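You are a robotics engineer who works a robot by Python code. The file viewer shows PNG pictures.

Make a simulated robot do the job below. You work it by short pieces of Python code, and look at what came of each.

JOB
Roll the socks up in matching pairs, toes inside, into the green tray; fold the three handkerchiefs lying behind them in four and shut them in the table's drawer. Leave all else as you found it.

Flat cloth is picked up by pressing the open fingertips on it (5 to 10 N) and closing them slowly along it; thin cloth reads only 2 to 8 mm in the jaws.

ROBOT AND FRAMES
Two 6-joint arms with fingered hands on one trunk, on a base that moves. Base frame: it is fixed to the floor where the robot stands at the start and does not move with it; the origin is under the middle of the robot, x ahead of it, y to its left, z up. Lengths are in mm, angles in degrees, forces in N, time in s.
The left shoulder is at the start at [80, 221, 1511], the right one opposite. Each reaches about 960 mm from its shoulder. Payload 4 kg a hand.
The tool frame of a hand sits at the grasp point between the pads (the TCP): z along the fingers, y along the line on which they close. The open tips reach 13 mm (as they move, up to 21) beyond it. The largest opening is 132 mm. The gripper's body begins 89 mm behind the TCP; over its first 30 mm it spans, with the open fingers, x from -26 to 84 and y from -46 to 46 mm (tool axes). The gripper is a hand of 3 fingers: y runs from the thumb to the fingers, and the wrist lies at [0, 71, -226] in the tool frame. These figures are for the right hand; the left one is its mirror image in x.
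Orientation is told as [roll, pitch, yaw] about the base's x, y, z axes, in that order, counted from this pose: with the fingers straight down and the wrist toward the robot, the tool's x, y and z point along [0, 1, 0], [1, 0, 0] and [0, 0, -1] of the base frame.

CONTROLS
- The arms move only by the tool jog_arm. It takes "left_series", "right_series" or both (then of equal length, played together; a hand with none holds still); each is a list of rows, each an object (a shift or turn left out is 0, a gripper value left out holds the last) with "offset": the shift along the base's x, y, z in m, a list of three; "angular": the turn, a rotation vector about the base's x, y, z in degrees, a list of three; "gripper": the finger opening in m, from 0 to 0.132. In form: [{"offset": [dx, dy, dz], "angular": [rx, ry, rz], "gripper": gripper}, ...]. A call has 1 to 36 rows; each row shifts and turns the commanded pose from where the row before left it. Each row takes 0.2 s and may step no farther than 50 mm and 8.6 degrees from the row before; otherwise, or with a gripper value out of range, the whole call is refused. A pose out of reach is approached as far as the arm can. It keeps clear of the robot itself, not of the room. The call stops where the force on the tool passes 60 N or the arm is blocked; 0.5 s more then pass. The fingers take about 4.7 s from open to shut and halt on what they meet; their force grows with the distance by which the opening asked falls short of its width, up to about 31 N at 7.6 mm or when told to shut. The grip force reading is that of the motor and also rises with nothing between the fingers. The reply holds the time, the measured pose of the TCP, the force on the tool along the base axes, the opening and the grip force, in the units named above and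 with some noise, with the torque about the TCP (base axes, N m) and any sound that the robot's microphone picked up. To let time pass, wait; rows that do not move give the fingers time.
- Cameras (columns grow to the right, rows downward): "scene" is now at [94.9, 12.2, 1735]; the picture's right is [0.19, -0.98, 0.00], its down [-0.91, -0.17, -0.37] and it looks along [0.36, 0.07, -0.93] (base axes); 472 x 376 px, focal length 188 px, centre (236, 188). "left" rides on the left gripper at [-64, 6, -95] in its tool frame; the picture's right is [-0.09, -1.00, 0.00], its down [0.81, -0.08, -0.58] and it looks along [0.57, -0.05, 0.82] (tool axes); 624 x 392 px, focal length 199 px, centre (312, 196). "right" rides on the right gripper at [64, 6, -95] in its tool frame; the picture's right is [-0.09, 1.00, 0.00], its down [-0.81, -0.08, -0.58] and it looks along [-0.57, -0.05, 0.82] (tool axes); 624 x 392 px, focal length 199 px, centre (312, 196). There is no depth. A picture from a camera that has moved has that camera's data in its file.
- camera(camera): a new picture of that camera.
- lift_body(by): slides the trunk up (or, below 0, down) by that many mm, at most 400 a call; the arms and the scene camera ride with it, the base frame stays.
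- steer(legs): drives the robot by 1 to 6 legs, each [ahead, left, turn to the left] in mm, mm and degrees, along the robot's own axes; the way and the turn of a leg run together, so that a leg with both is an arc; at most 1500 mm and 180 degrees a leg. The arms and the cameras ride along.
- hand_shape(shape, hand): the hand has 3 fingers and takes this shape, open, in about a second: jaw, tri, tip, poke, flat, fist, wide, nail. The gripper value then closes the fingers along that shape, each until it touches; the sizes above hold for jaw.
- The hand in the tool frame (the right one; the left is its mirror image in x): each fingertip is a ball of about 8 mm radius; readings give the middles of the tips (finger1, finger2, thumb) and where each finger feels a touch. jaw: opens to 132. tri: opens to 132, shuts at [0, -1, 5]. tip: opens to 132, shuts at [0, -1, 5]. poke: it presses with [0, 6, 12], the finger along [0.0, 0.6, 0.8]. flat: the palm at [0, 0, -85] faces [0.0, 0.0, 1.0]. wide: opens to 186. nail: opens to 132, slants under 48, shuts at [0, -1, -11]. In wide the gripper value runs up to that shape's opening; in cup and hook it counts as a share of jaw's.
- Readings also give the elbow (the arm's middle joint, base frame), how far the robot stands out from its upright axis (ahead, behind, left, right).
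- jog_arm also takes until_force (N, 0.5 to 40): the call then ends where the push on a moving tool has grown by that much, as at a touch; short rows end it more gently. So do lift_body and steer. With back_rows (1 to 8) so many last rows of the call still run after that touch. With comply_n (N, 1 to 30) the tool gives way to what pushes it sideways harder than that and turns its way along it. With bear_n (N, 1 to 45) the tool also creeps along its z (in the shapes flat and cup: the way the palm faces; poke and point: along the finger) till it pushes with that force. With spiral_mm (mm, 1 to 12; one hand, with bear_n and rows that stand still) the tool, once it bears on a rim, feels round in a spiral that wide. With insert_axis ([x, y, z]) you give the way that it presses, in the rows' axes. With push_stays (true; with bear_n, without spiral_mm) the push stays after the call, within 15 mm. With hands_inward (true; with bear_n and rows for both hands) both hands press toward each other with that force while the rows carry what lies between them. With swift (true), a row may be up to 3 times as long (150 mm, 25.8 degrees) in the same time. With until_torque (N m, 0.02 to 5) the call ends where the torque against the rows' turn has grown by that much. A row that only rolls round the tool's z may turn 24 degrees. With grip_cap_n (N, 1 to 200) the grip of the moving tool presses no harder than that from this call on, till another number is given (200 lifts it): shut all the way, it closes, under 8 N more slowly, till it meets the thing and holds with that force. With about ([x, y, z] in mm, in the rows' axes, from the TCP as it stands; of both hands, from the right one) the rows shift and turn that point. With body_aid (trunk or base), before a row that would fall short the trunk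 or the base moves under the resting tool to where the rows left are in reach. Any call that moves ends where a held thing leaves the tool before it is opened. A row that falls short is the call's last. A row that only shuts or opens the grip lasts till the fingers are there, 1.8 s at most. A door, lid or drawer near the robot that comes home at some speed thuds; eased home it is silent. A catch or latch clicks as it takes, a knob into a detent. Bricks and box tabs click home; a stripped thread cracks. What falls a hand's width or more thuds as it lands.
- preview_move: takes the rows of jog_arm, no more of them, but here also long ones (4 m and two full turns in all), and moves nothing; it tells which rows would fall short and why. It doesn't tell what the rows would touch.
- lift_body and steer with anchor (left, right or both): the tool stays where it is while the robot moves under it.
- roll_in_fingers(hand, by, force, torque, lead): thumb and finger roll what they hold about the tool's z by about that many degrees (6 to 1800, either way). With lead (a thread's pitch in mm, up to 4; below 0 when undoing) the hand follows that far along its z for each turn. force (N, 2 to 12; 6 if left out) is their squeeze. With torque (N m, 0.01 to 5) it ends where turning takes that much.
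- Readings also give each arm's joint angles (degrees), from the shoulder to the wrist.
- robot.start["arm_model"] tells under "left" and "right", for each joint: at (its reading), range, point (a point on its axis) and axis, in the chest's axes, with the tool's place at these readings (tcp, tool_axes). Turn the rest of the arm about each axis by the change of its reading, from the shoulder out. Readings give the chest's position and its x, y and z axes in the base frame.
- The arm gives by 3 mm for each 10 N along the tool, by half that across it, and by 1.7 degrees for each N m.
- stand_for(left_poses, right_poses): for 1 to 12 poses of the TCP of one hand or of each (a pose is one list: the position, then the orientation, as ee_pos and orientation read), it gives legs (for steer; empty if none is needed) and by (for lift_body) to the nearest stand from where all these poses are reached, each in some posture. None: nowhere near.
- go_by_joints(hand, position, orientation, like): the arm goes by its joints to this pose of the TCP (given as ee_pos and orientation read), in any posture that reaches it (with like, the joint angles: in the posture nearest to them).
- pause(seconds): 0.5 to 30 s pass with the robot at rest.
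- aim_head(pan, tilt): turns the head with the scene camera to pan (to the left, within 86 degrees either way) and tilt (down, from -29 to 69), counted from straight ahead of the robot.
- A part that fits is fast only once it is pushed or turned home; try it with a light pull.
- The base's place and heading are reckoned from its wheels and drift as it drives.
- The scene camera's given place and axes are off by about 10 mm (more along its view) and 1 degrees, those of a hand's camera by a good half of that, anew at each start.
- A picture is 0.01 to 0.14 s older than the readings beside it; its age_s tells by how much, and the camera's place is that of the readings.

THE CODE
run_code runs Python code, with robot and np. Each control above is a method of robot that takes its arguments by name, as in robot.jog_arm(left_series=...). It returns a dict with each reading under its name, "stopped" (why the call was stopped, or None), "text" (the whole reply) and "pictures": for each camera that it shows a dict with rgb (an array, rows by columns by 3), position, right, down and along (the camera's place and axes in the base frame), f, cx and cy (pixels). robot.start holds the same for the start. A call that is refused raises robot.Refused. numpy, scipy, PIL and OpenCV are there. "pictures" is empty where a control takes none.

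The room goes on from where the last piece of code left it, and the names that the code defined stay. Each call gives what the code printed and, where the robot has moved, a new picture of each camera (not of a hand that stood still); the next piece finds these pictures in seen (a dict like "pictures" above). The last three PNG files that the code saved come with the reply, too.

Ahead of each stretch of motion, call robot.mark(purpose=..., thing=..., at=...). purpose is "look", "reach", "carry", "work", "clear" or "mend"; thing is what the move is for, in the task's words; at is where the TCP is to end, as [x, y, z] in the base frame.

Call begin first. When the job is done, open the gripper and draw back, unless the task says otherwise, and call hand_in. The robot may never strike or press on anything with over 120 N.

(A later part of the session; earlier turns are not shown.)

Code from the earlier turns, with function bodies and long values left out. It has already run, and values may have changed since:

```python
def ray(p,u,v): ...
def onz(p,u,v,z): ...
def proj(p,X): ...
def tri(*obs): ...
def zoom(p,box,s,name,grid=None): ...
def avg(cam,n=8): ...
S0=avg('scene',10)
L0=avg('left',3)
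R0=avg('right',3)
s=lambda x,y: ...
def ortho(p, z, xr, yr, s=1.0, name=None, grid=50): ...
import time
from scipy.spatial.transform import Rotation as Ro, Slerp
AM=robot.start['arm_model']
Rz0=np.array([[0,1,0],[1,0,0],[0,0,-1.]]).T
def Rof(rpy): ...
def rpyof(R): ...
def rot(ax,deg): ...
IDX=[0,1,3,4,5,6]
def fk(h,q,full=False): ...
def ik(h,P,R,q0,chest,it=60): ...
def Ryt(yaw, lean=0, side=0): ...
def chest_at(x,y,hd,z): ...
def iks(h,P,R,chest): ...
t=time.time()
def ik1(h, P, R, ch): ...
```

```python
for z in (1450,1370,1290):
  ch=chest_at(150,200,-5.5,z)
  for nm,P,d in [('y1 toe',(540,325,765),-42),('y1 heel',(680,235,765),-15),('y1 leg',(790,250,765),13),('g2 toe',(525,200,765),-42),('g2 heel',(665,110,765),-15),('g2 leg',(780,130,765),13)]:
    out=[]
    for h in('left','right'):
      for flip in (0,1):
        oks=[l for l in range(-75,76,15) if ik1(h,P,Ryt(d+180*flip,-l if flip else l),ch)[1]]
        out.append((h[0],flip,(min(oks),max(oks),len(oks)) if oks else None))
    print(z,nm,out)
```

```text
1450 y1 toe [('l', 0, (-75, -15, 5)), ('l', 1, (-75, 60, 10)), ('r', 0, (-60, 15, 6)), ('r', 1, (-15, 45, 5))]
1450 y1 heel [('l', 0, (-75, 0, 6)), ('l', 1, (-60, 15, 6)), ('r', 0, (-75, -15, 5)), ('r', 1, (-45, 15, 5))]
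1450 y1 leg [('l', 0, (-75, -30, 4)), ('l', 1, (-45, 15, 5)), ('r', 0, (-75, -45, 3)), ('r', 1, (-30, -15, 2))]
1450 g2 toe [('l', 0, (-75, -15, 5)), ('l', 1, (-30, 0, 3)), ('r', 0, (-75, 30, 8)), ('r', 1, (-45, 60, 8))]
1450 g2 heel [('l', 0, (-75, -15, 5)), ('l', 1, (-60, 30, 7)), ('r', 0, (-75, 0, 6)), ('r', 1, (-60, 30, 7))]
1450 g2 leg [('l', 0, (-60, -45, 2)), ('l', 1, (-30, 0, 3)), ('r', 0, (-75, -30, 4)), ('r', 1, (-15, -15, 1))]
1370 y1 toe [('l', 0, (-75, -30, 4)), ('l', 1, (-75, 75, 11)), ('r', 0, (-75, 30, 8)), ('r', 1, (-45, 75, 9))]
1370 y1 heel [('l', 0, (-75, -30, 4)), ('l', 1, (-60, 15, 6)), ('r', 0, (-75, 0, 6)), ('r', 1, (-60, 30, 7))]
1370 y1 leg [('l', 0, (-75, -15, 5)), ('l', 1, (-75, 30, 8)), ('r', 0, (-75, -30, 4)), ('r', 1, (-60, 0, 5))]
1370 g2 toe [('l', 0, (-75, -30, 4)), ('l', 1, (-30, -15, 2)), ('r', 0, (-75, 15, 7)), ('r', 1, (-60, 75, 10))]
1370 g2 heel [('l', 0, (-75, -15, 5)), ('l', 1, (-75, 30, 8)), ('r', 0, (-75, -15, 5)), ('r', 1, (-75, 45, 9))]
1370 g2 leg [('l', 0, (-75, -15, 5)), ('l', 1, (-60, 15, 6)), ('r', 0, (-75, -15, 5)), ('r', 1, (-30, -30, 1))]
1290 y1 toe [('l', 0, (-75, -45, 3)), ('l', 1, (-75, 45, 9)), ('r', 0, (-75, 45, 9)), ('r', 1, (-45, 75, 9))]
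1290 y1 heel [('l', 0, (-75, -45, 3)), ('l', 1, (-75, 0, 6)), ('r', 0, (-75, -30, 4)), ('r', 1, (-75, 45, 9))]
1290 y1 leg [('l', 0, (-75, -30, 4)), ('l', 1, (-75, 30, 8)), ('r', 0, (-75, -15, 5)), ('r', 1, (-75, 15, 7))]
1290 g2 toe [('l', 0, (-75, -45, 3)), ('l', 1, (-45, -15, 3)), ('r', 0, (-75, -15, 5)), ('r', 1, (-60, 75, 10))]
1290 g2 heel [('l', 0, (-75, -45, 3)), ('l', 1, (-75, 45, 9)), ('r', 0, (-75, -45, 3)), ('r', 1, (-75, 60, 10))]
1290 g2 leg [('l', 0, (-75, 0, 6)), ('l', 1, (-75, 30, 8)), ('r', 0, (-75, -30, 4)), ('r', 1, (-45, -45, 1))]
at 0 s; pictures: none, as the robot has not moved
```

```python
ST={'r':robot.start}
def upd(r):
    ST['r']={**ST['r'],**r};return r
def cur(h): r=ST['r'];return np.array(r[h+'_ee_pos'],float),Rof(r[h+'_orientation'])
def curq(h): return np.array(ST['r'][h+'_joint angles'],float)
def chest(): r=ST['r'];return np.array(r['chest position'],float),np.array(r['chest axes'],float).T
def fkw(h,q,ch=None):
    ch=ch or chest();p,r=fk(h,q);return ch[0]+ch[1]@p,ch[1]@r
def show(r=None,hs=('left','right')):
    r=r or ST['r']
    print('t',r.get('time'),'stopped',r.get('stopped'))
    for h in hs:
        print(' ',h,r[h+'_ee_pos'],r[h+'_orientation'],'F',r[h+'_wrist_force'],'gap',r[h+'_finger_gap'],'gf',r[h+'_grip_force'],'q',np.round(r[h+'_joint angles']).astype(int).tolist())
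    for k in r:
        if 'sound' in k or 'touch' in k or 'short' in k: print('  ',k,r[k])
def dense(h,wps,start=None,blend=0):
    # wps: list of (P,R[,g]); returns dense poses
    P0,R0_=start or cur(h);Ps=[P0];Rs=[R0_];gs=[None]
    for w in wps:
        P=np.array(w[0],float) if w[0] is not None else Ps[-1];R=w[1] if len(w)>1 and w[1] is not None else Rs[-1];g=w[2] if len(w)>2 else None
        a,b=Ps[-1],Rs[-1];rv=Ro.from_matrix(R@b.T).as_rotvec()
        n=max(2,int(max(np.linalg.norm(P-a)/2,np.degrees(np.linalg.norm(rv))/.5)))
        for k in range(1,n+1):
            Ps.append(a+(P-a)*k/n);Rs.append(Ro.from_rotvec(rv*k/n).as_matrix()@b);gs.append(g)
    Ps=np.array(Ps)
    if blend:
        k=int(blend/2);Q=Ps.copy()
        for i in range(len(Ps)):
            w=min(k,i,len(Ps)-1-i);Q[i]=Ps[i-w:i+w+1].mean(0)
        Ps=Q
    return Ps,Rs,gs
def jdense(h,q1,g=None,q0=None):
    q0=curq(h) if q0 is None else q0
    P0,R0_=cur(h);p0,r0=fkw(h,q0);Ps=[];Rs=[]
    for t in np.linspace(0,1,200):
        p,r=fkw(h,q0+(q1-q0)*t);Ps.append(p+(P0-p0));Rs.append(R0_@r0.T@r)
    return np.array(Ps),Rs,[g]*200
def cost(D,v,w):
    Ps,Rs,gs=D
    c=[0]+[max(np.linalg.norm(Ps[i+1]-Ps[i])/v,np.degrees(Ro.from_matrix(Rs[i+1]@Rs[i].T).magnitude())/w,1e-6) for i in range(len(Ps)-1)]
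    return np.cumsum(c)
def torows(D,n,v,w,ease=True):
    Ps,Rs,gs=D;c=cost(D,v,w)
    sp=np.ones(n)
    if ease and n>=4: sp[0]=.5;sp[-1]=.5
    u=np.r_[0,np.cumsum(sp)]/sp.sum()*c[-1]
    rows=[];pp=Ps[0];pr=Rs[0];poses=[]
    for x in u[1:]:
        i=min(max(np.searchsorted(c,x),1),len(c)-1);f=np.clip((x-c[i-1])/(c[i]-c[i-1]),0,1)
        p=Ps[i-1]+(Ps[i]-Ps[i-1])*f;r=Ro.from_rotvec(Ro.from_matrix(Rs[i]@Rs[i-1].T).as_rotvec()*f).as_matrix()@Rs[i-1]
        row={'offset':((p-pp)/1000).tolist(),'angular':Ro.from_matrix(r@pr.T).as_rotvec(degrees=True).tolist()}
        if gs[i] is not None: row['gripper']=gs[i]/1000
        rows.append(row);pp,pr=p,r;poses.append((p,r))
    return rows,poses
def plan(Ds,v=40,w=7.5,nmin=1,hold=0):
    n=max([int(np.ceil(cost(D,v,w)[-1]))+1 for D in Ds.values()]+[nmin]);out={}
    for h,D in Ds.items():
        rows,poses=torows(D,n,v,w);out[h+'_series']=rows+[{'offset':[0,0,0]}]*hold
        q=curq(h);mm=999;bad=[]
        for k,(p,r) in enumerate(poses):
            q,ok,m=ik(h,p,r,q,chest());mm=min(mm,m)
            if not ok:bad.append(k)
        if bad or mm<3: print('plan',h,'n',n,'margin',round(mm),'bad rows',bad,q.round())
    return out
def run(pl,**kw):
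    n=len(next(iter(pl.values())))
    k=int(np.ceil(n/36));step=int(np.ceil(n/k))
    for i in range(0,n,step):
        r=upd(robot.jog_arm(**{a:b[i:i+step] for a,b in pl.items()},**kw))
        if r['stopped']: break
    return r
def go(left=None,right=None,v=40,w=7.5,blend=0,nmin=1,hold=0,dry=False,**kw):
    Ds={h:dense(h,wp,blend=blend) for h,wp in(('left',left),('right',right)) if wp}
    pl=plan(Ds,v,w,nmin,hold)
    if dry: print(robot.preview_move(**{a:b[:36] for a,b in pl.items()})['text']);return pl
    return run(pl,**kw)
chN=chest_at(150,200,-5.5,1290)
qL,ok,m=ik1('left',(525,100,890),Ryt(125),chN);print(qL.round(),ok)
qR,ok,m=ik1('right',(810,10,890),Ryt(-82,0,-10),chN);print(qR.round(),ok)
DL=jdense('left',qL,70);DR=jdense('right',qR,70)
print(DL[0][::20].round(),DR[0][::20].round())
pl=plan({'left':DL,'right':DR});print(len(pl['left_series']))
print(robot.preview_move(**pl)['text'])
```

```text
[-42.   4.   0. 127.   5. -91. 172.] False
[  -2.   35.    0.   79.   44. -108.   91.] True
[[ 509.  276.  831.]
 [ 542.  265.  852.]
 [ 565.  247.  880.]
 [ 576.  223.  913.]
 [ 575.  194.  947.]
 [ 562.  160.  978.]
 [ 539.  121. 1005.]
 [ 509.   78. 1030.]
 [ 473.   32. 1054.]
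 [ 431.  -16. 1080.]] [[ 331.  -77.  764.]
 [ 378.  -69.  788.]
 [ 423.  -64.  815.]
 [ 466.  -63.  845.]
 [ 506.  -65.  877.]
 [ 543.  -70.  912.]
 [ 577.  -77.  948.]
 [ 607.  -87.  987.]
 [ 634.  -99. 1027.]
 [ 657. -112. 1068.]]
plan left n 22 margin 0 bad rows [] [-42.   4.   0. 127.   5. -91. 172.]
22
every row is in reach
left fingertips at the last pose, as now bent (base frame): [[349.0, 4.0, 1106.0], [330.0, -11.0, 1105.0], [433.0, -120.0, 1106.0]]
right fingertips at the last pose, as now bent (base frame): [[705.0, -195.0, 1106.0], [682.0, -200.0, 1102.0], [658.0, -53.0, 1105.0]]
at 0 s; pictures: scene
```

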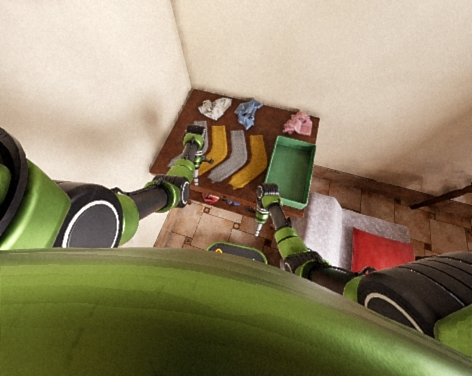

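```python
chN=chest_at(150,170,-5.5,1310)
qL,ok,m=ik1('left',(520,100,880),Ryt(112),chN);print(qL.round(),ok)
qR,ok,m=ik1('right',(815,15,880),Ryt(-82,0,-8),chN);print(qR.round(),ok)
pL,rL=fkw('left',qL);pR,rR=fkw('right',qR);print(pL,pR)
DL=jdense('left',qL,70)
DR=dense('right',[((325,-80,920),Ryt(-35,0,-4),70),(pR,rR,70)],blend=60)
pl=plan({'left':DL,'right':DR});print(len(pl['left_series']))
t=robot.preview_move(**pl)['text'];print(t)
if 'every row is in reach' in t:
    robot.mark(purpose='reach',thing='yellow sock',at=[520,100,880])
    show(run(pl))
    r=upd(robot.steer(legs=[[150,170,-5.5]]));print(r['text'])
```

```text
[-36.  -2.   0. 128.  17. -89. 159.] True
[  -5.   36.    0.   73.   42. -103.   91.] True
[ 374.3863596   -34.03995265 1080.53039269] [ 676.15736126  -90.40868908 1079.85690094]
plan left n 20 margin 1 bad rows [] [-36.  -2.   0. 127.  17. -89. 159.]
plan right n 20 margin 0 bad rows [3, 4, 5, 6, 7, 8, 9, 10, 11, 12] [  -5.   36.    0.   73.   42. -104.   91.]
20
right hand would fall short: row 5, 7, 8, 9, 11 (row 5: joint 5 at its end (1 is at the shoulder); short by 24.0 mm and 5.0 degrees; another posture of the arm reaches the last pose; with body_aid the robot looks for a place from which the rows are in reach)
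left fingertips at the last pose, as now bent (base frame): [[352.0, 37.0, 1075.0], [331.0, 26.0, 1075.0], [410.0, -101.0, 1076.0]]
right fingertips at the last pose, as now bent (base frame): [[705.0, -160.0, 1078.0], [682.0, -165.0, 1074.0], [659.0, -18.0, 1077.0]]
at 0 s; pictures: scene
```

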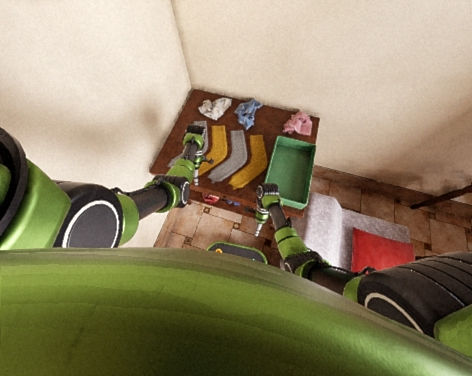

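```python
DR=dense('right',[((322,-82,905),Ryt(-35,-16,-8),70),((480,-88,1010),Ryt(-62,-12,-12),70),(pR,rR,70)],blend=60)
pl=plan({'left':DL,'right':DR});print(len(pl['left_series']))
t=robot.preview_move(**pl)['text'];print(t)
if 'every row is in reach' in t:
    robot.mark(purpose='reach',thing='yellow sock',at=[520,100,880])
    show(run(pl))
    r=upd(robot.steer(legs=[[150,170,-5.5]]));print(r['text'])
```

```text
plan left n 20 margin 1 bad rows [] [-36.  -2.   0. 127.  17. -89. 159.]
20
every row is in reach
left fingertips at the last pose, as now bent (base frame): [[352.0, 37.0, 1075.0], [331.0, 26.0, 1075.0], [410.0, -101.0, 1076.0]]
right fingertips at the last pose, as now bent (base frame): [[705.0, -160.0, 1077.0], [682.0, -165.0, 1074.0], [658.0, -18.0, 1076.0]]
t 5.4 stopped None
  left [375.7, -34.2, 1079.7] [0.4, -0.2, 117.7] F [0.6, 0.1, -0.4] gap 68.9 gf 0.0 q [-36, -2, 0, 128, 17, -89, 159]
  right [675.6, -90.7, 1079.9] [7.7, 0.1, -76.5] F [-0.2, -0.6, -0.2] gap 69.5 gf 0.1 q [-5, 35, 0, 74, 42, -104, 92]
time: 8.0
left_ee_pos: [522.9, 91.0, 1080.0]
left_orientation: [0.4, -0.2, 112.2]
left_wrist_force: [-0.1, -0.1, -0.1]
left_moment: [0.01, 0.0, -0.01]
left_finger_gap: 68.9
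left_grip_force: 0.0
left_shape: jaw
left_fingertips: [[-11.4, 41.4, 4.6], [11.7, 42.4, 4.2], [-0.5, -44.0, 4.6]]
left_joint angles: [-36.3, -1.9, 0.0, 128.0, 16.6, -89.4, 159.4]
left_elbow: [273.0, 356.0, 1135.0]
right_ee_pos: [816.0, 6.3, 1080.3]
right_orientation: [7.7, 0.1, -81.9]
right_wrist_force: [-0.5, 0.3, -0.4]
right_moment: [-0.03, -0.08, -0.02]
right_finger_gap: 69.5
right_grip_force: 0.1
right_shape: jaw
right_fingertips: [[11.6, 42.8, 4.6], [-11.9, 43.0, 5.4], [-0.4, -43.8, 3.3]]
right_joint angles: [-5.3, 35.1, 0.0, 74.4, 42.2, -104.0, 91.7]
right_elbow: [459.0, -67.0, 1227.0]
trunk travel left (down, up): [-764.0, 76.0]
robot x, y, heading: [152.7, 162.2, -5.4]
stands out: [750.0, 290.0, 320.0, 300.0]
chest position: [155.7, 159.6, 1511.3]
chest axes: [[0.9955, -0.0945, -0.0018], [0.0945, 0.9955, 0.0007], [0.0017, -0.0008, 1.0]]
head pan, tilt: [10.7, 68.2]
at 8 s; pictures: scene, right, left
```

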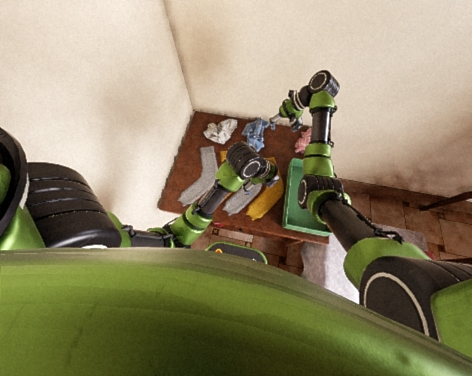

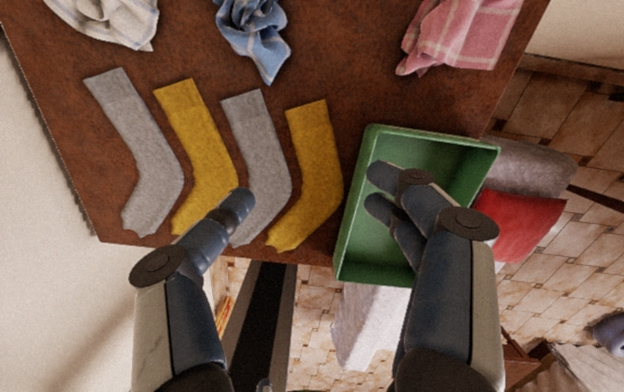

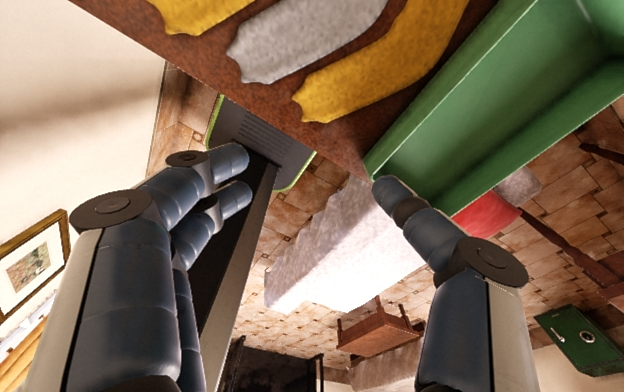

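```python
R1=avg('right',4);L1=avg('left',4);S1=avg('scene',6)
print(tri((R1,275,252),(L1,300,121)));print(tri((R1,266,245),(L1,291,95)));print(tri((R1,235,248),(L1,240,81)))
print('tray corner',tri((R1,334,283),(L1,364,157)))
ortho(R1,755,(380,1130),(-350,620),1.25,'r.png');ortho(L1,755,(380,800),(-150,420),1.5,'l.png');zoom(R1,(0,0,624,392),2,'s.png')
```

```text
(array([473.95808429,  93.84969381, 769.33853761]), [0.7878957750673494, 0.7878957750673966])
(array([506.88512437, 121.6537212 , 776.9919816 ]), [6.2839078107667605, 6.283907810766717])
(array([484.54619623, 209.51215051, 770.82580841]), [7.236570721262003, 7.236570721261997])
tray corner (array([488.0757342 , -42.25797741, 860.47976156]), [18.558578818852144, 18.55857881885204])
at 8 s; pictures: r.png, l.png, s.png
```

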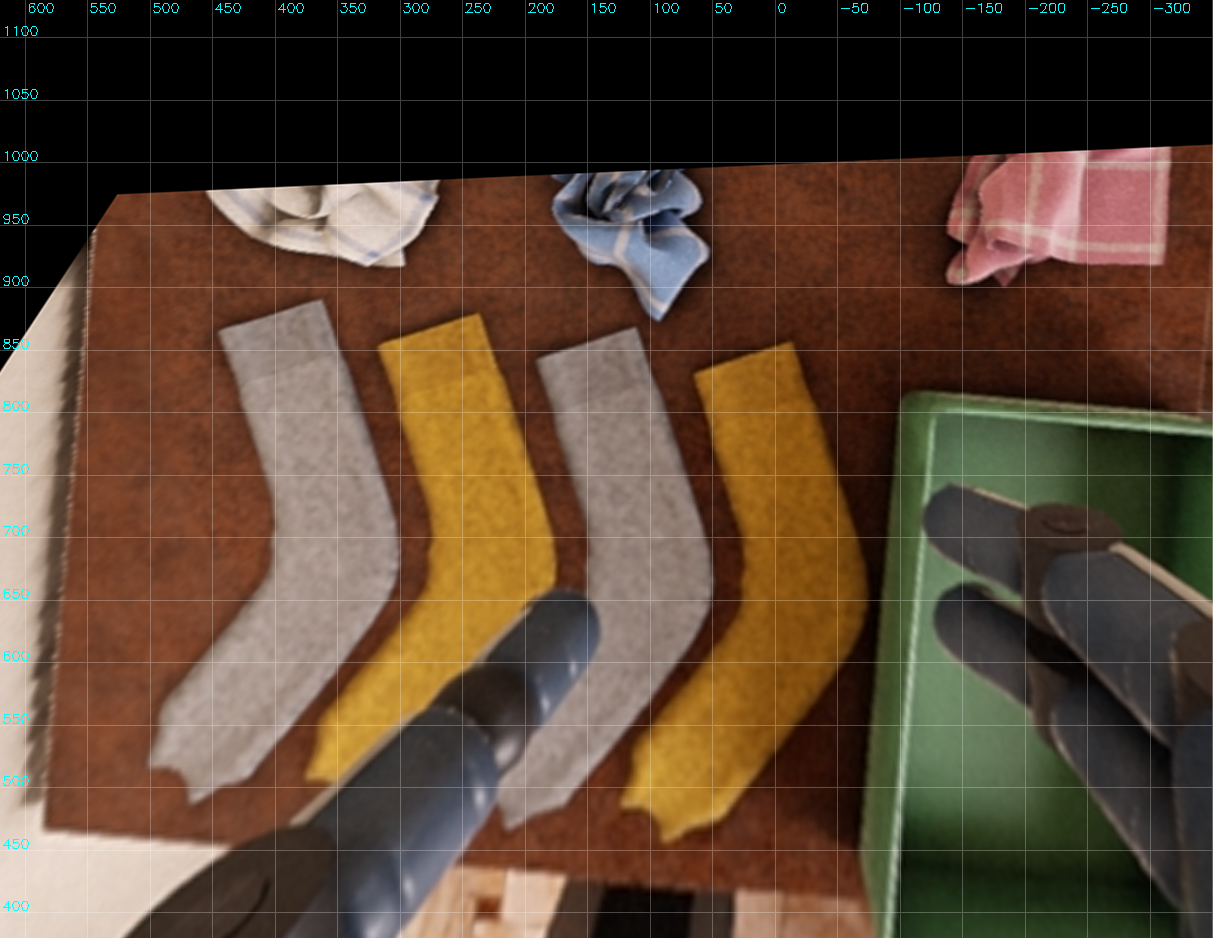

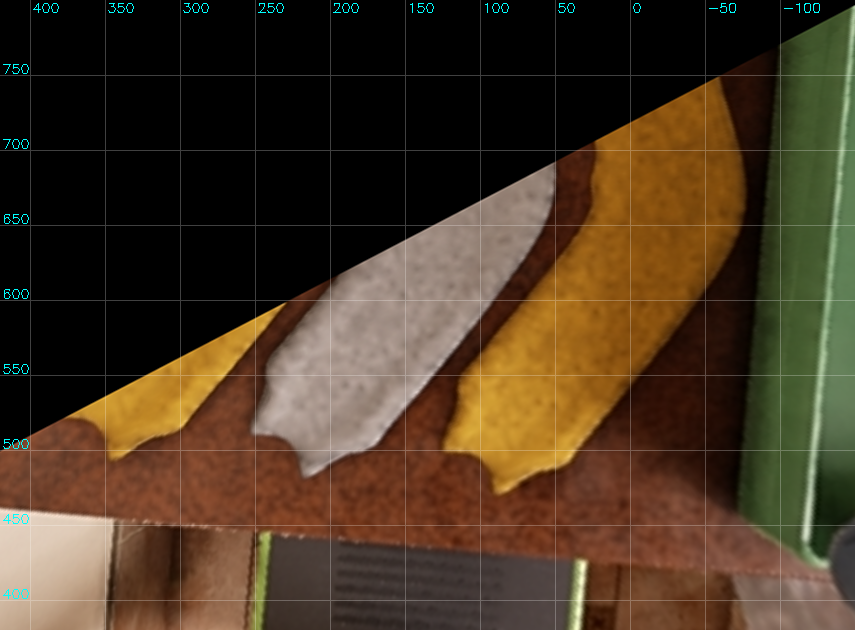

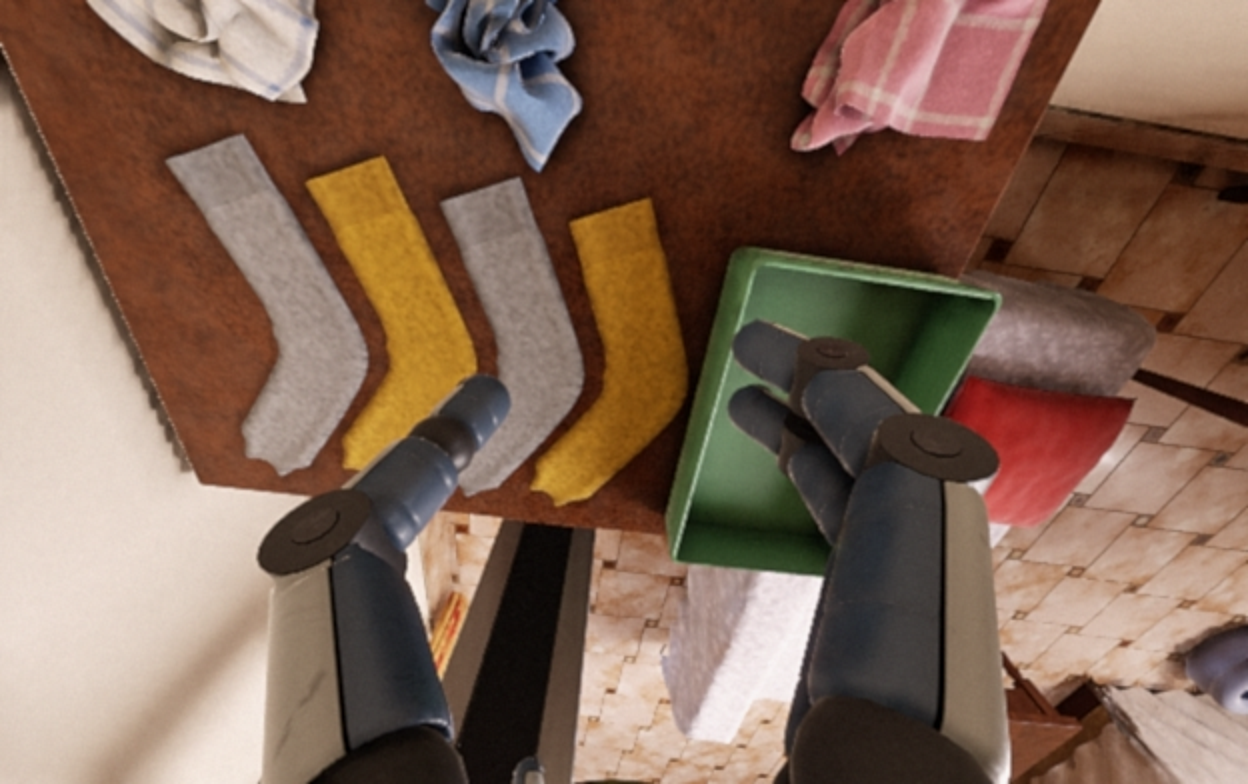

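```python
r=upd(robot.lift_body(by=-200));show(r)
R2=avg('right',3);L2=avg('left',3);S2=avg('scene',5)
ortho(R2,763,(550,950),(-150,350),2,'r.png',grid=25);ortho(L2,763,(380,700),(-100,300),2.5,'l.png',grid=25)
```

```text
t 10.9 stopped None
  left [523.7, 91.0, 880.4] [0.4, -0.1, 112.2] F [-0.2, 0.1, 0.2] gap 68.9 gf 0.0 q [-36, -2, 0, 128, 17, -89, 159]
  right [816.7, 7.1, 881.1] [7.7, 0.1, -81.9] F [0.1, -0.3, 0.1] gap 69.5 gf 0.0 q [-5, 35, 0, 74, 42, -104, 92]
at 11 s; pictures: scene, right, left, r.png, l.png
```

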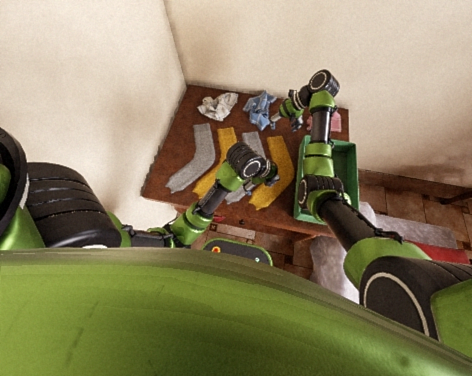

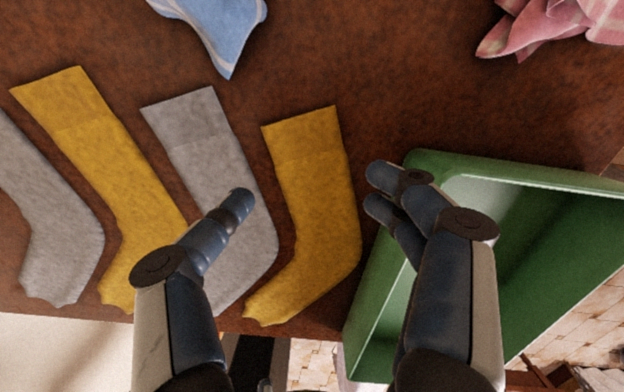

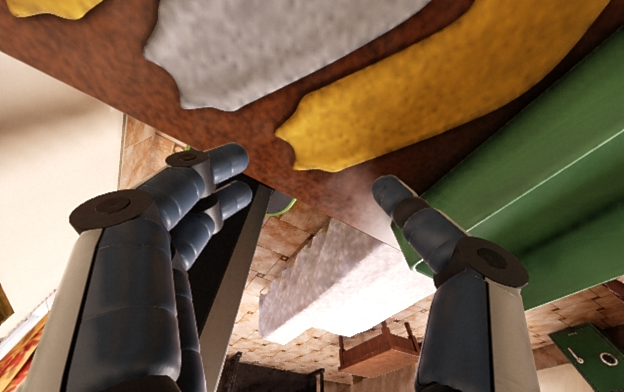

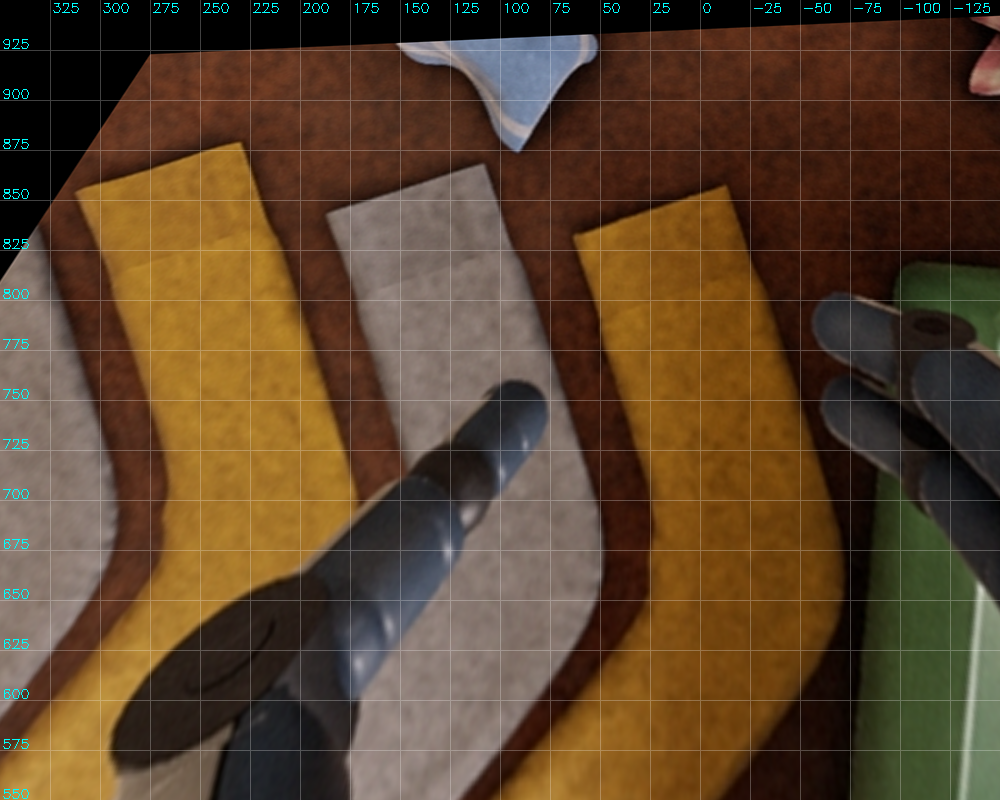

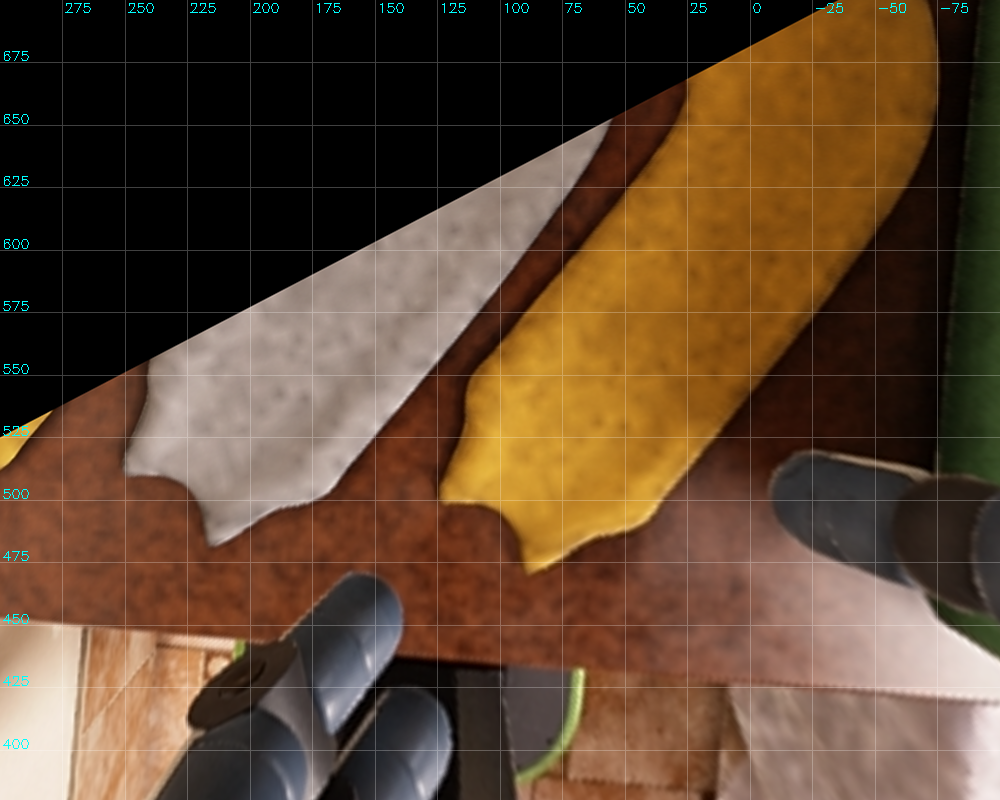

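```python
robot.mark(purpose='reach',thing='yellow sock',at=[529,73,775])
for P,R,h in [((529,73,775),Ryt(120),'left'),((819,17,775),Ryt(-73),'right'),((841,268,780),Ryt(-73,0,-15),'right'),((841,268,780),Ryt(-73,0,-22),'right')]:
    q,ok,m=ik1(h,P,R,chest());print(h,ok,q.round())
r=go(left=[((529,73,790),Ryt(120),56)],right=[((819,17,790),Ryt(-73,0,-3),56)],v=25);show(r)
Z=lambda n,g=None:[{'offset':[0,0,0],**({'gripper':g/1000} if g is not None else {})} for i in range(n)]
r=upd(robot.jog_arm(left_series=Z(10),right_series=Z(10),bear_n=7));print(r['text'])
```

```text
left True [-39.  -6.   0. 113.  10. -69. 164.]
right True [ -7.  45.   0.  40.  38. -95.  74.]
right True [-28.  52.   0.  25.  43. -65.  76.]
right True [-29.  43.   0.  42.  42. -65.  76.]
t 12.6 stopped None
  left [528.2, 73.9, 788.9] [0.0, 0.0, 120.0] F [0.1, 0.0, 0.2] gap 56.3 gf 0.1 q [-40, -6, 0, 116, 10, -71, 165]
  right [819.2, 16.7, 788.5] [2.8, -0.1, -73.1] F [-0.2, 0.2, 0.2] gap 56.3 gf 0.1 q [-7, 40, 0, 50, 39, -98, 76]
time: 14.8
left_ee_pos: [528.3, 73.5, 775.1]
left_orientation: [0.0, 0.2, 120.1]
left_wrist_force: [0.8, 0.3, 7.0]
left_mean force: [0.48, 0.29, 3.06]
left_moment: [-0.04, 0.04, -0.02]
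left_finger_gap: 55.9
left_grip_force: 0.1
left_shape: jaw
left_fingertips: [[-11.9, 35.1, 5.1], [11.7, 36.2, 5.2], [0.0, -37.0, 4.1]]
left_joint angles: [-39.5, -6.0, 0.0, 113.5, 10.3, -68.4, 164.6]
left_elbow: [252.0, 374.0, 935.0]
right_ee_pos: [820.0, 16.9, 774.8]
right_orientation: [2.7, -0.6, -73.2]
right_wrist_force: [-1.8, -1.2, 7.9]
right_mean force: [-0.52, -0.36, 2.97]
right_moment: [-0.27, 0.02, -0.07]
right_finger_gap: 56.1
right_grip_force: 0.1
right_shape: jaw
right_fingertips: [[11.6, 35.6, 4.7], [-12.2, 35.4, 4.6], [0.3, -37.0, 4.3]]
right_joint angles: [-6.8, 41.5, 0.0, 45.8, 38.6, -95.5, 74.6]
right_elbow: [489.0, -60.0, 1056.0]
left joints allow a turn about the tool's z of: [80.0, 0.0]
right joints allow a turn about the tool's z of: [90.0, -30.0]
trunk travel left (down, up): [-564.0, 276.0]
robot x, y, heading: [152.7, 162.2, -5.4]
stands out: [760.0, 290.0, 320.0, 300.0]
chest position: [154.5, 160.7, 1311.6]
chest axes: [[0.9955, -0.0945, -0.001], [0.0945, 0.9955, 0.0], [0.001, -0.0001, 1.0]]
head pan, tilt: [10.7, 68.2]
at 15 s; pictures: scene, right, left
```

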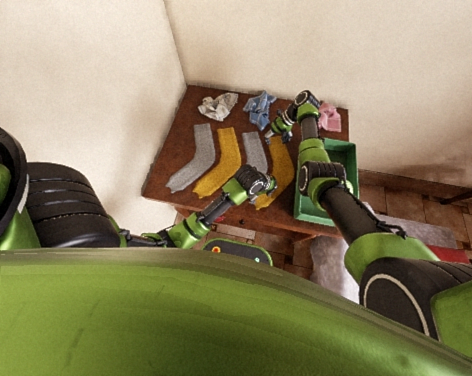

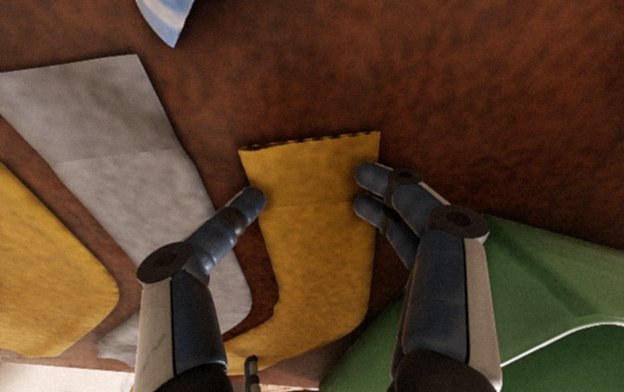

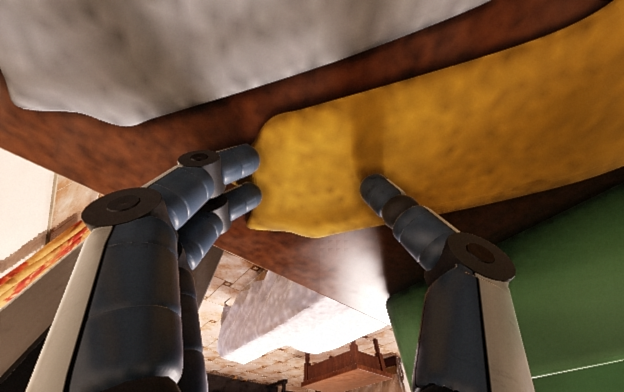

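```python
def closing(g0,g1,step=5,extra=2):
    n=int(np.ceil(abs(g0-g1)/step));gs=list(np.linspace(g0,g1,n+1)[1:])+[g1]*extra
    return [{'offset':[0,0,0],'gripper':max(g,0)/1000} for g in gs]
r=upd(robot.jog_arm(left_series=closing(56,0),right_series=closing(56,0),bear_n=6));show(r);print(r['left_fingertips'],r['right_fingertips'])
```

```text
t 21.4 stopped None
  left [528.7, 73.5, 772.4] [0.0, 0.2, 120.1] F [0.4, -0.4, 5.1] gap 8.8 gf 31.0 q [-40, -6, 0, 113, 10, -68, 165]
  right [819.9, 16.8, 772.7] [2.8, -0.1, -73.1] F [-0.3, -0.3, 5.7] gap 8.1 gf 30.7 q [-7, 42, 0, 45, 39, -95, 74]
[[-11.6, 7.1, 3.6], [12.8, 6.5, 1.8], [0.1, -6.2, -0.1]] [[11.8, 7.3, 3.6], [-12.1, 5.6, 1.5], [-0.6, -6.3, -0.1]]
at 21 s; pictures: scene, right, left
```

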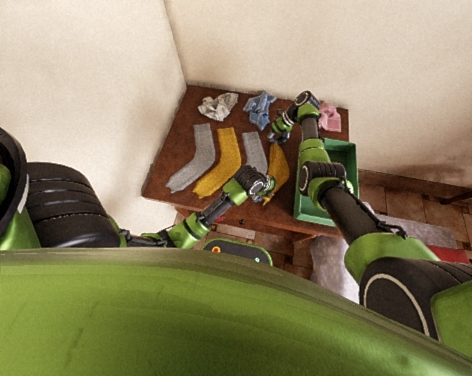

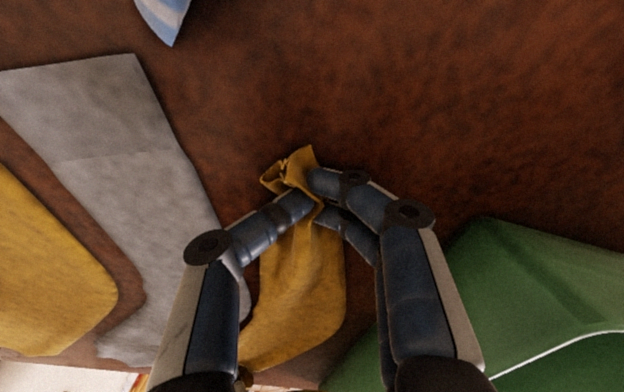

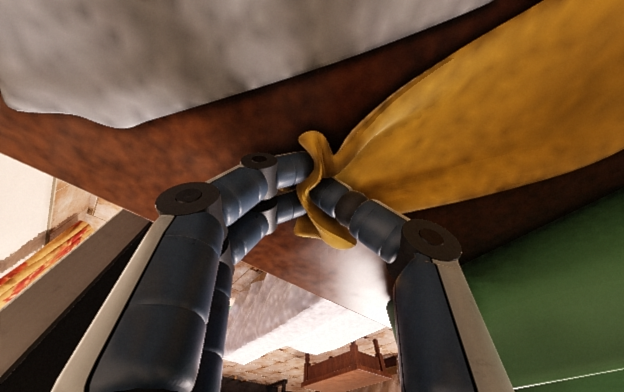

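```python
robot.mark(purpose='carry',thing='yellow sock',at=[560,220,905])
r=go(left=[((536,70,900),Ryt(116)),((556,205,905),Ryt(120))],right=[((820,17,900),Ryt(-73,0,-10)),((835,170,905),Ryt(-73,0,-16))],v=28,blend=60);show(r)
S=avg('scene',4);zoom(S,(130,70,350,250),5,'s.png')
```

```text
t 24.7 stopped None
  left [556.1, 205.5, 902.4] [0.1, -0.3, 120.0] F [0.1, -0.5, -0.4] gap 8.8 gf 30.4 q [-17, -5, 0, 136, 23, -97, 152]
  right [835.1, 170.7, 902.4] [16.3, 0.3, -73.0] F [-0.4, -0.1, -0.2] gap 7.9 gf 30.5 q [-20, 39, 0, 70, 41, -94, 90]
at 25 s; pictures: scene, right, left, s.png
```

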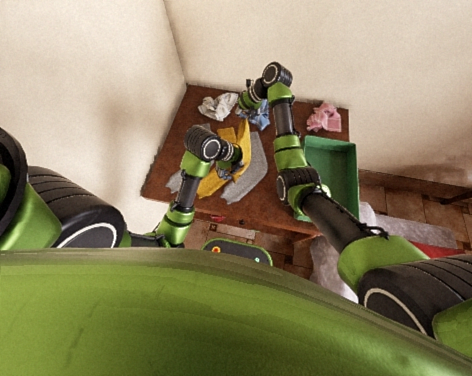

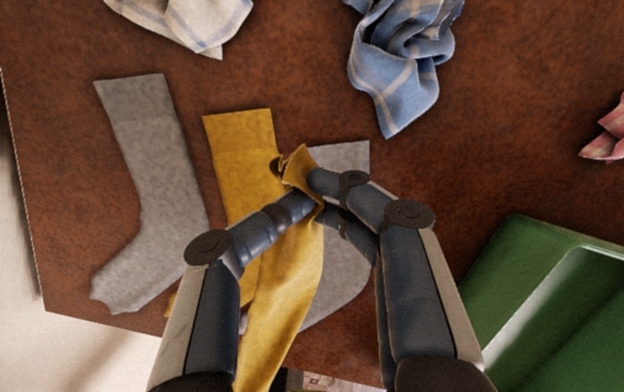

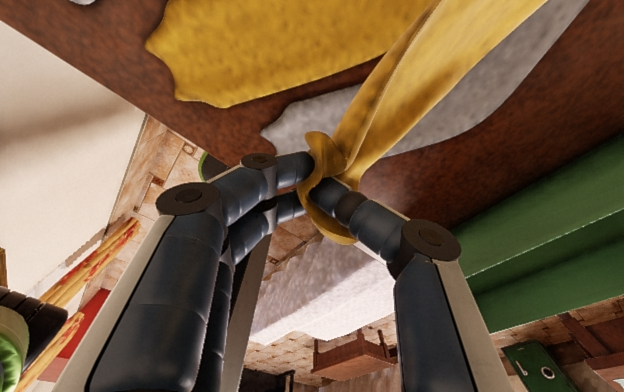

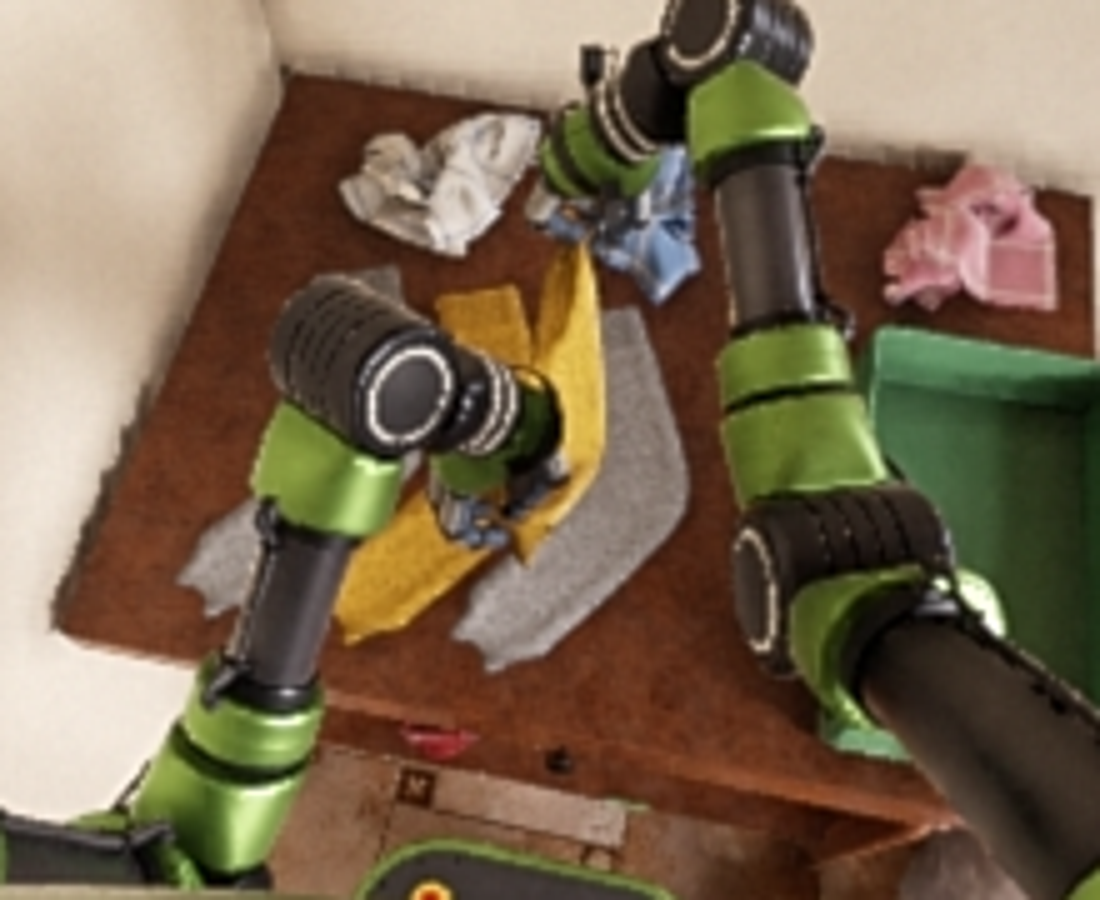

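```python
robot.mark(purpose='carry',thing='yellow sock',at=[563,302,781])
r=go(left=[((560,255,850),Ryt(122)),((562,303,782),Ryt(124))],right=[((839,222,850),Ryt(-73,0,-17)),((841,268,783),Ryt(-73,0,-17))],v=15,blend=40);show(r)
S=avg('scene',4);zoom(S,(130,70,350,250),5,'s.png')
```

```text
t 28.5 stopped None
  left [561.9, 302.4, 782.5] [-0.2, -0.2, 123.8] F [0.4, -0.3, 0.5] gap 8.8 gf 30.9 q [2, -17, 0, 124, 31, -82, 129]
  right [840.7, 266.8, 782.8] [16.8, -0.3, -73.0] F [0.0, 0.1, 0.6] gap 7.9 gf 31.4 q [-28, 47, 0, 35, 42, -67, 78]
at 29 s; pictures: scene, right, left, s.png
```

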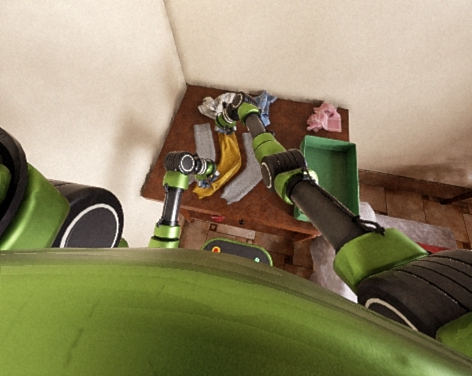

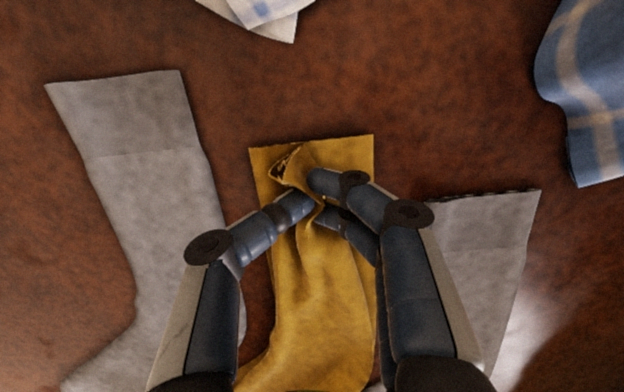

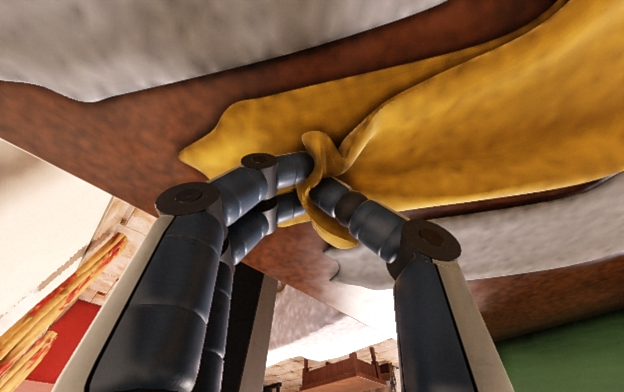

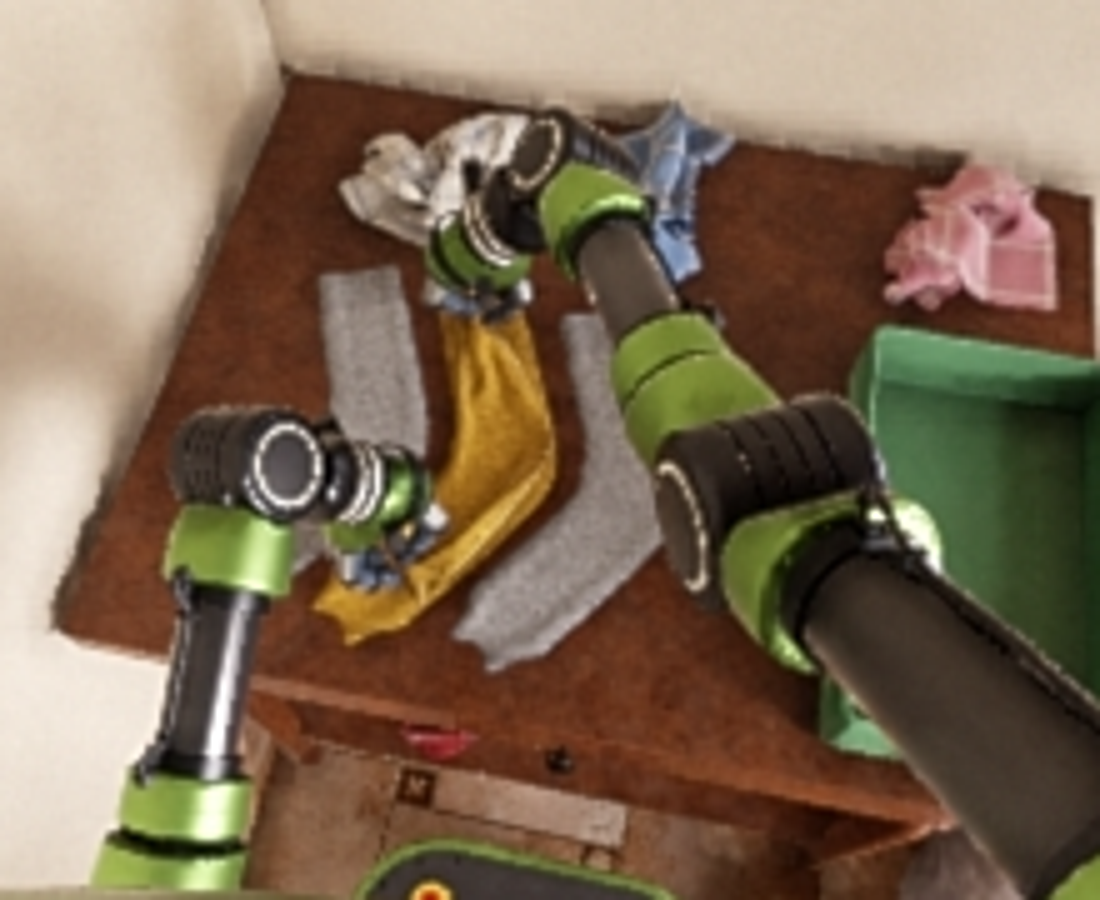

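```python
robot.mark(purpose='clear',thing='yellow sock',at=[545,326,830])
def rowsto(h,pts,start=None):
    # explicit rows: list of (P,R,g)
    pp,pr=start or cur(h);rows=[]
    for P,R,g in pts:
        P=np.array(P,float);R=pr if R is None else R
        row={'offset':((P-pp)/1000).tolist(),'angular':Ro.from_matrix(R@pr.T).as_rotvec(degrees=True).tolist()}
        if g is not None: row['gripper']=max(0,min(132,g))/1000
        rows.append(row);pp,pr=P,R
    return rows
dv=lambda a:np.array([np.cos(np.radians(a)),np.sin(np.radians(a)),0])
gs=np.linspace(8,60,11)[1:]
Lp=[((562,303,778),None,None)]+[(np.array([562,303,778])+dv(130)*(g-8)/2,None,g) for g in gs]
Rp=[((841,268,779.5),None,None)]+[((841,268,779.5),None,g) for g in gs]
Lp+=[Lp[-1]]*1;Rp+=[Rp[-1]]*1
Lp+=[(Lp[-1][0]+[0,0,z],None,60) for z in (10,30,50)];Rp+=[(np.array(Rp[-1][0])+[0,0,z],None,60) for z in (10,30,50)]
r=upd(robot.jog_arm(left_series=rowsto('left',Lp),right_series=rowsto('right',Rp)));show(r)
S=avg('scene',4);zoom(S,(130,70,350,250),5,'s.png')
```

```text
t 32.2 stopped None
  left [545.0, 323.1, 827.5] [-0.2, -0.1, 123.8] F [0.0, 0.0, -0.5] gap 59.2 gf 0.1 q [7, -17, 0, 133, 33, -91, 130]
  right [840.8, 268.3, 829.6] [16.8, -0.3, -73.0] F [-0.1, 0.3, -0.2] gap 59.8 gf 0.1 q [-28, 45, 0, 47, 39, -75, 85]
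at 32 s; pictures: scene, right, left, s.png
```

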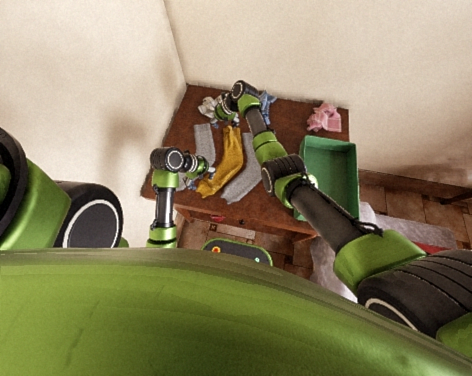

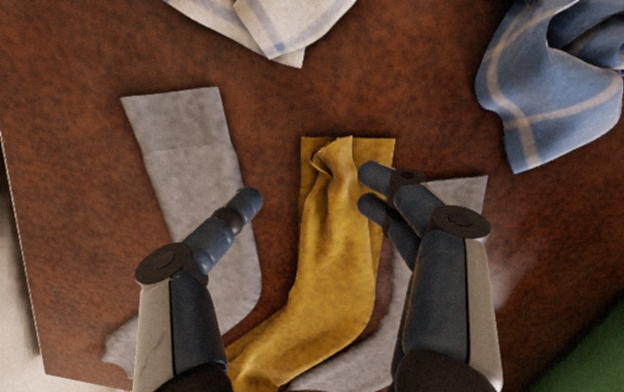

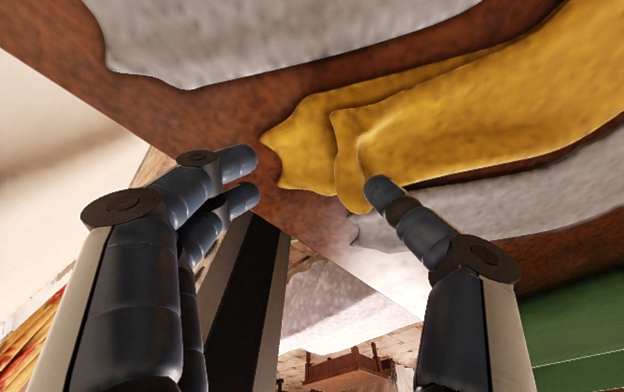

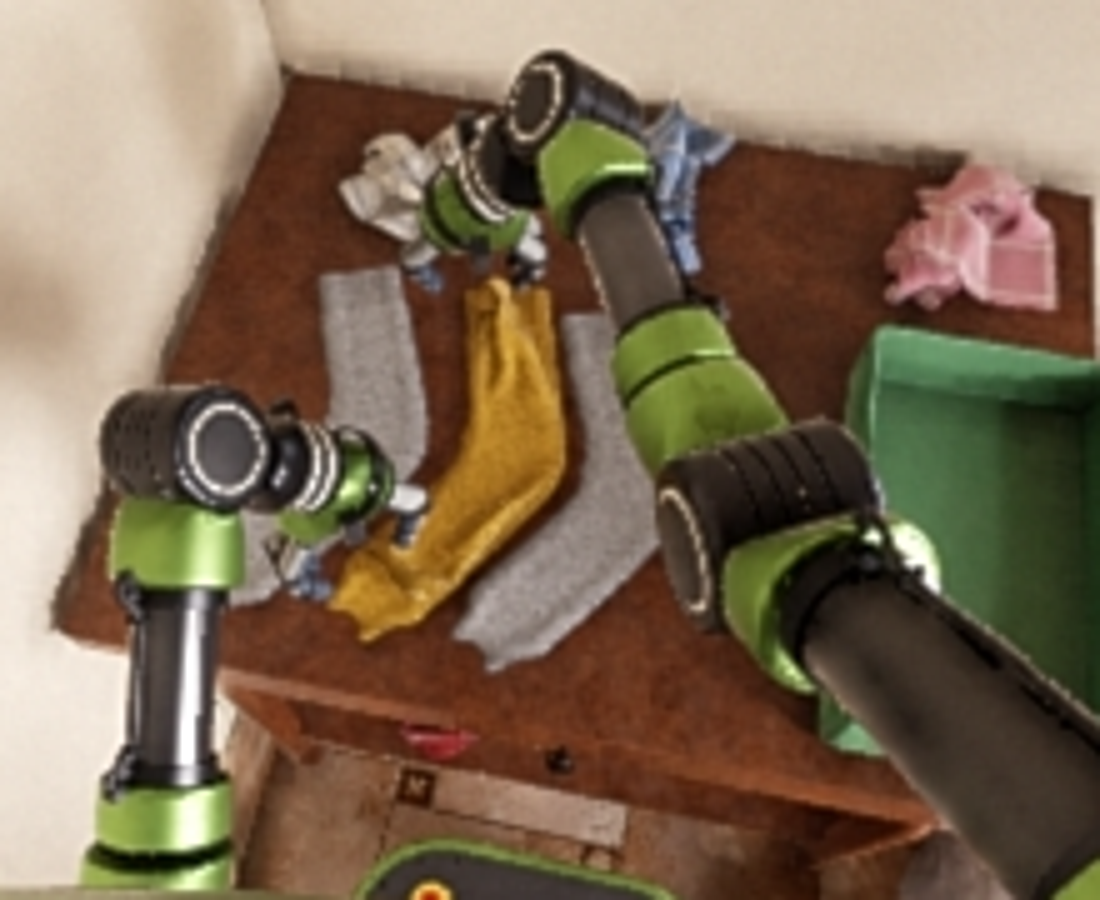

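```python
R3=avg('right',4);L3=avg('left',4)
ortho(R3,765,(480,950),(100,450),2.2,'r.png',grid=25);ortho(L3,765,(450,720),(150,450),3,'l.png',grid=25);zoom(L3,(230,40,480,240),4,'s.png')
```

```text
at 32 s; pictures: r.png, l.png, s.png
```

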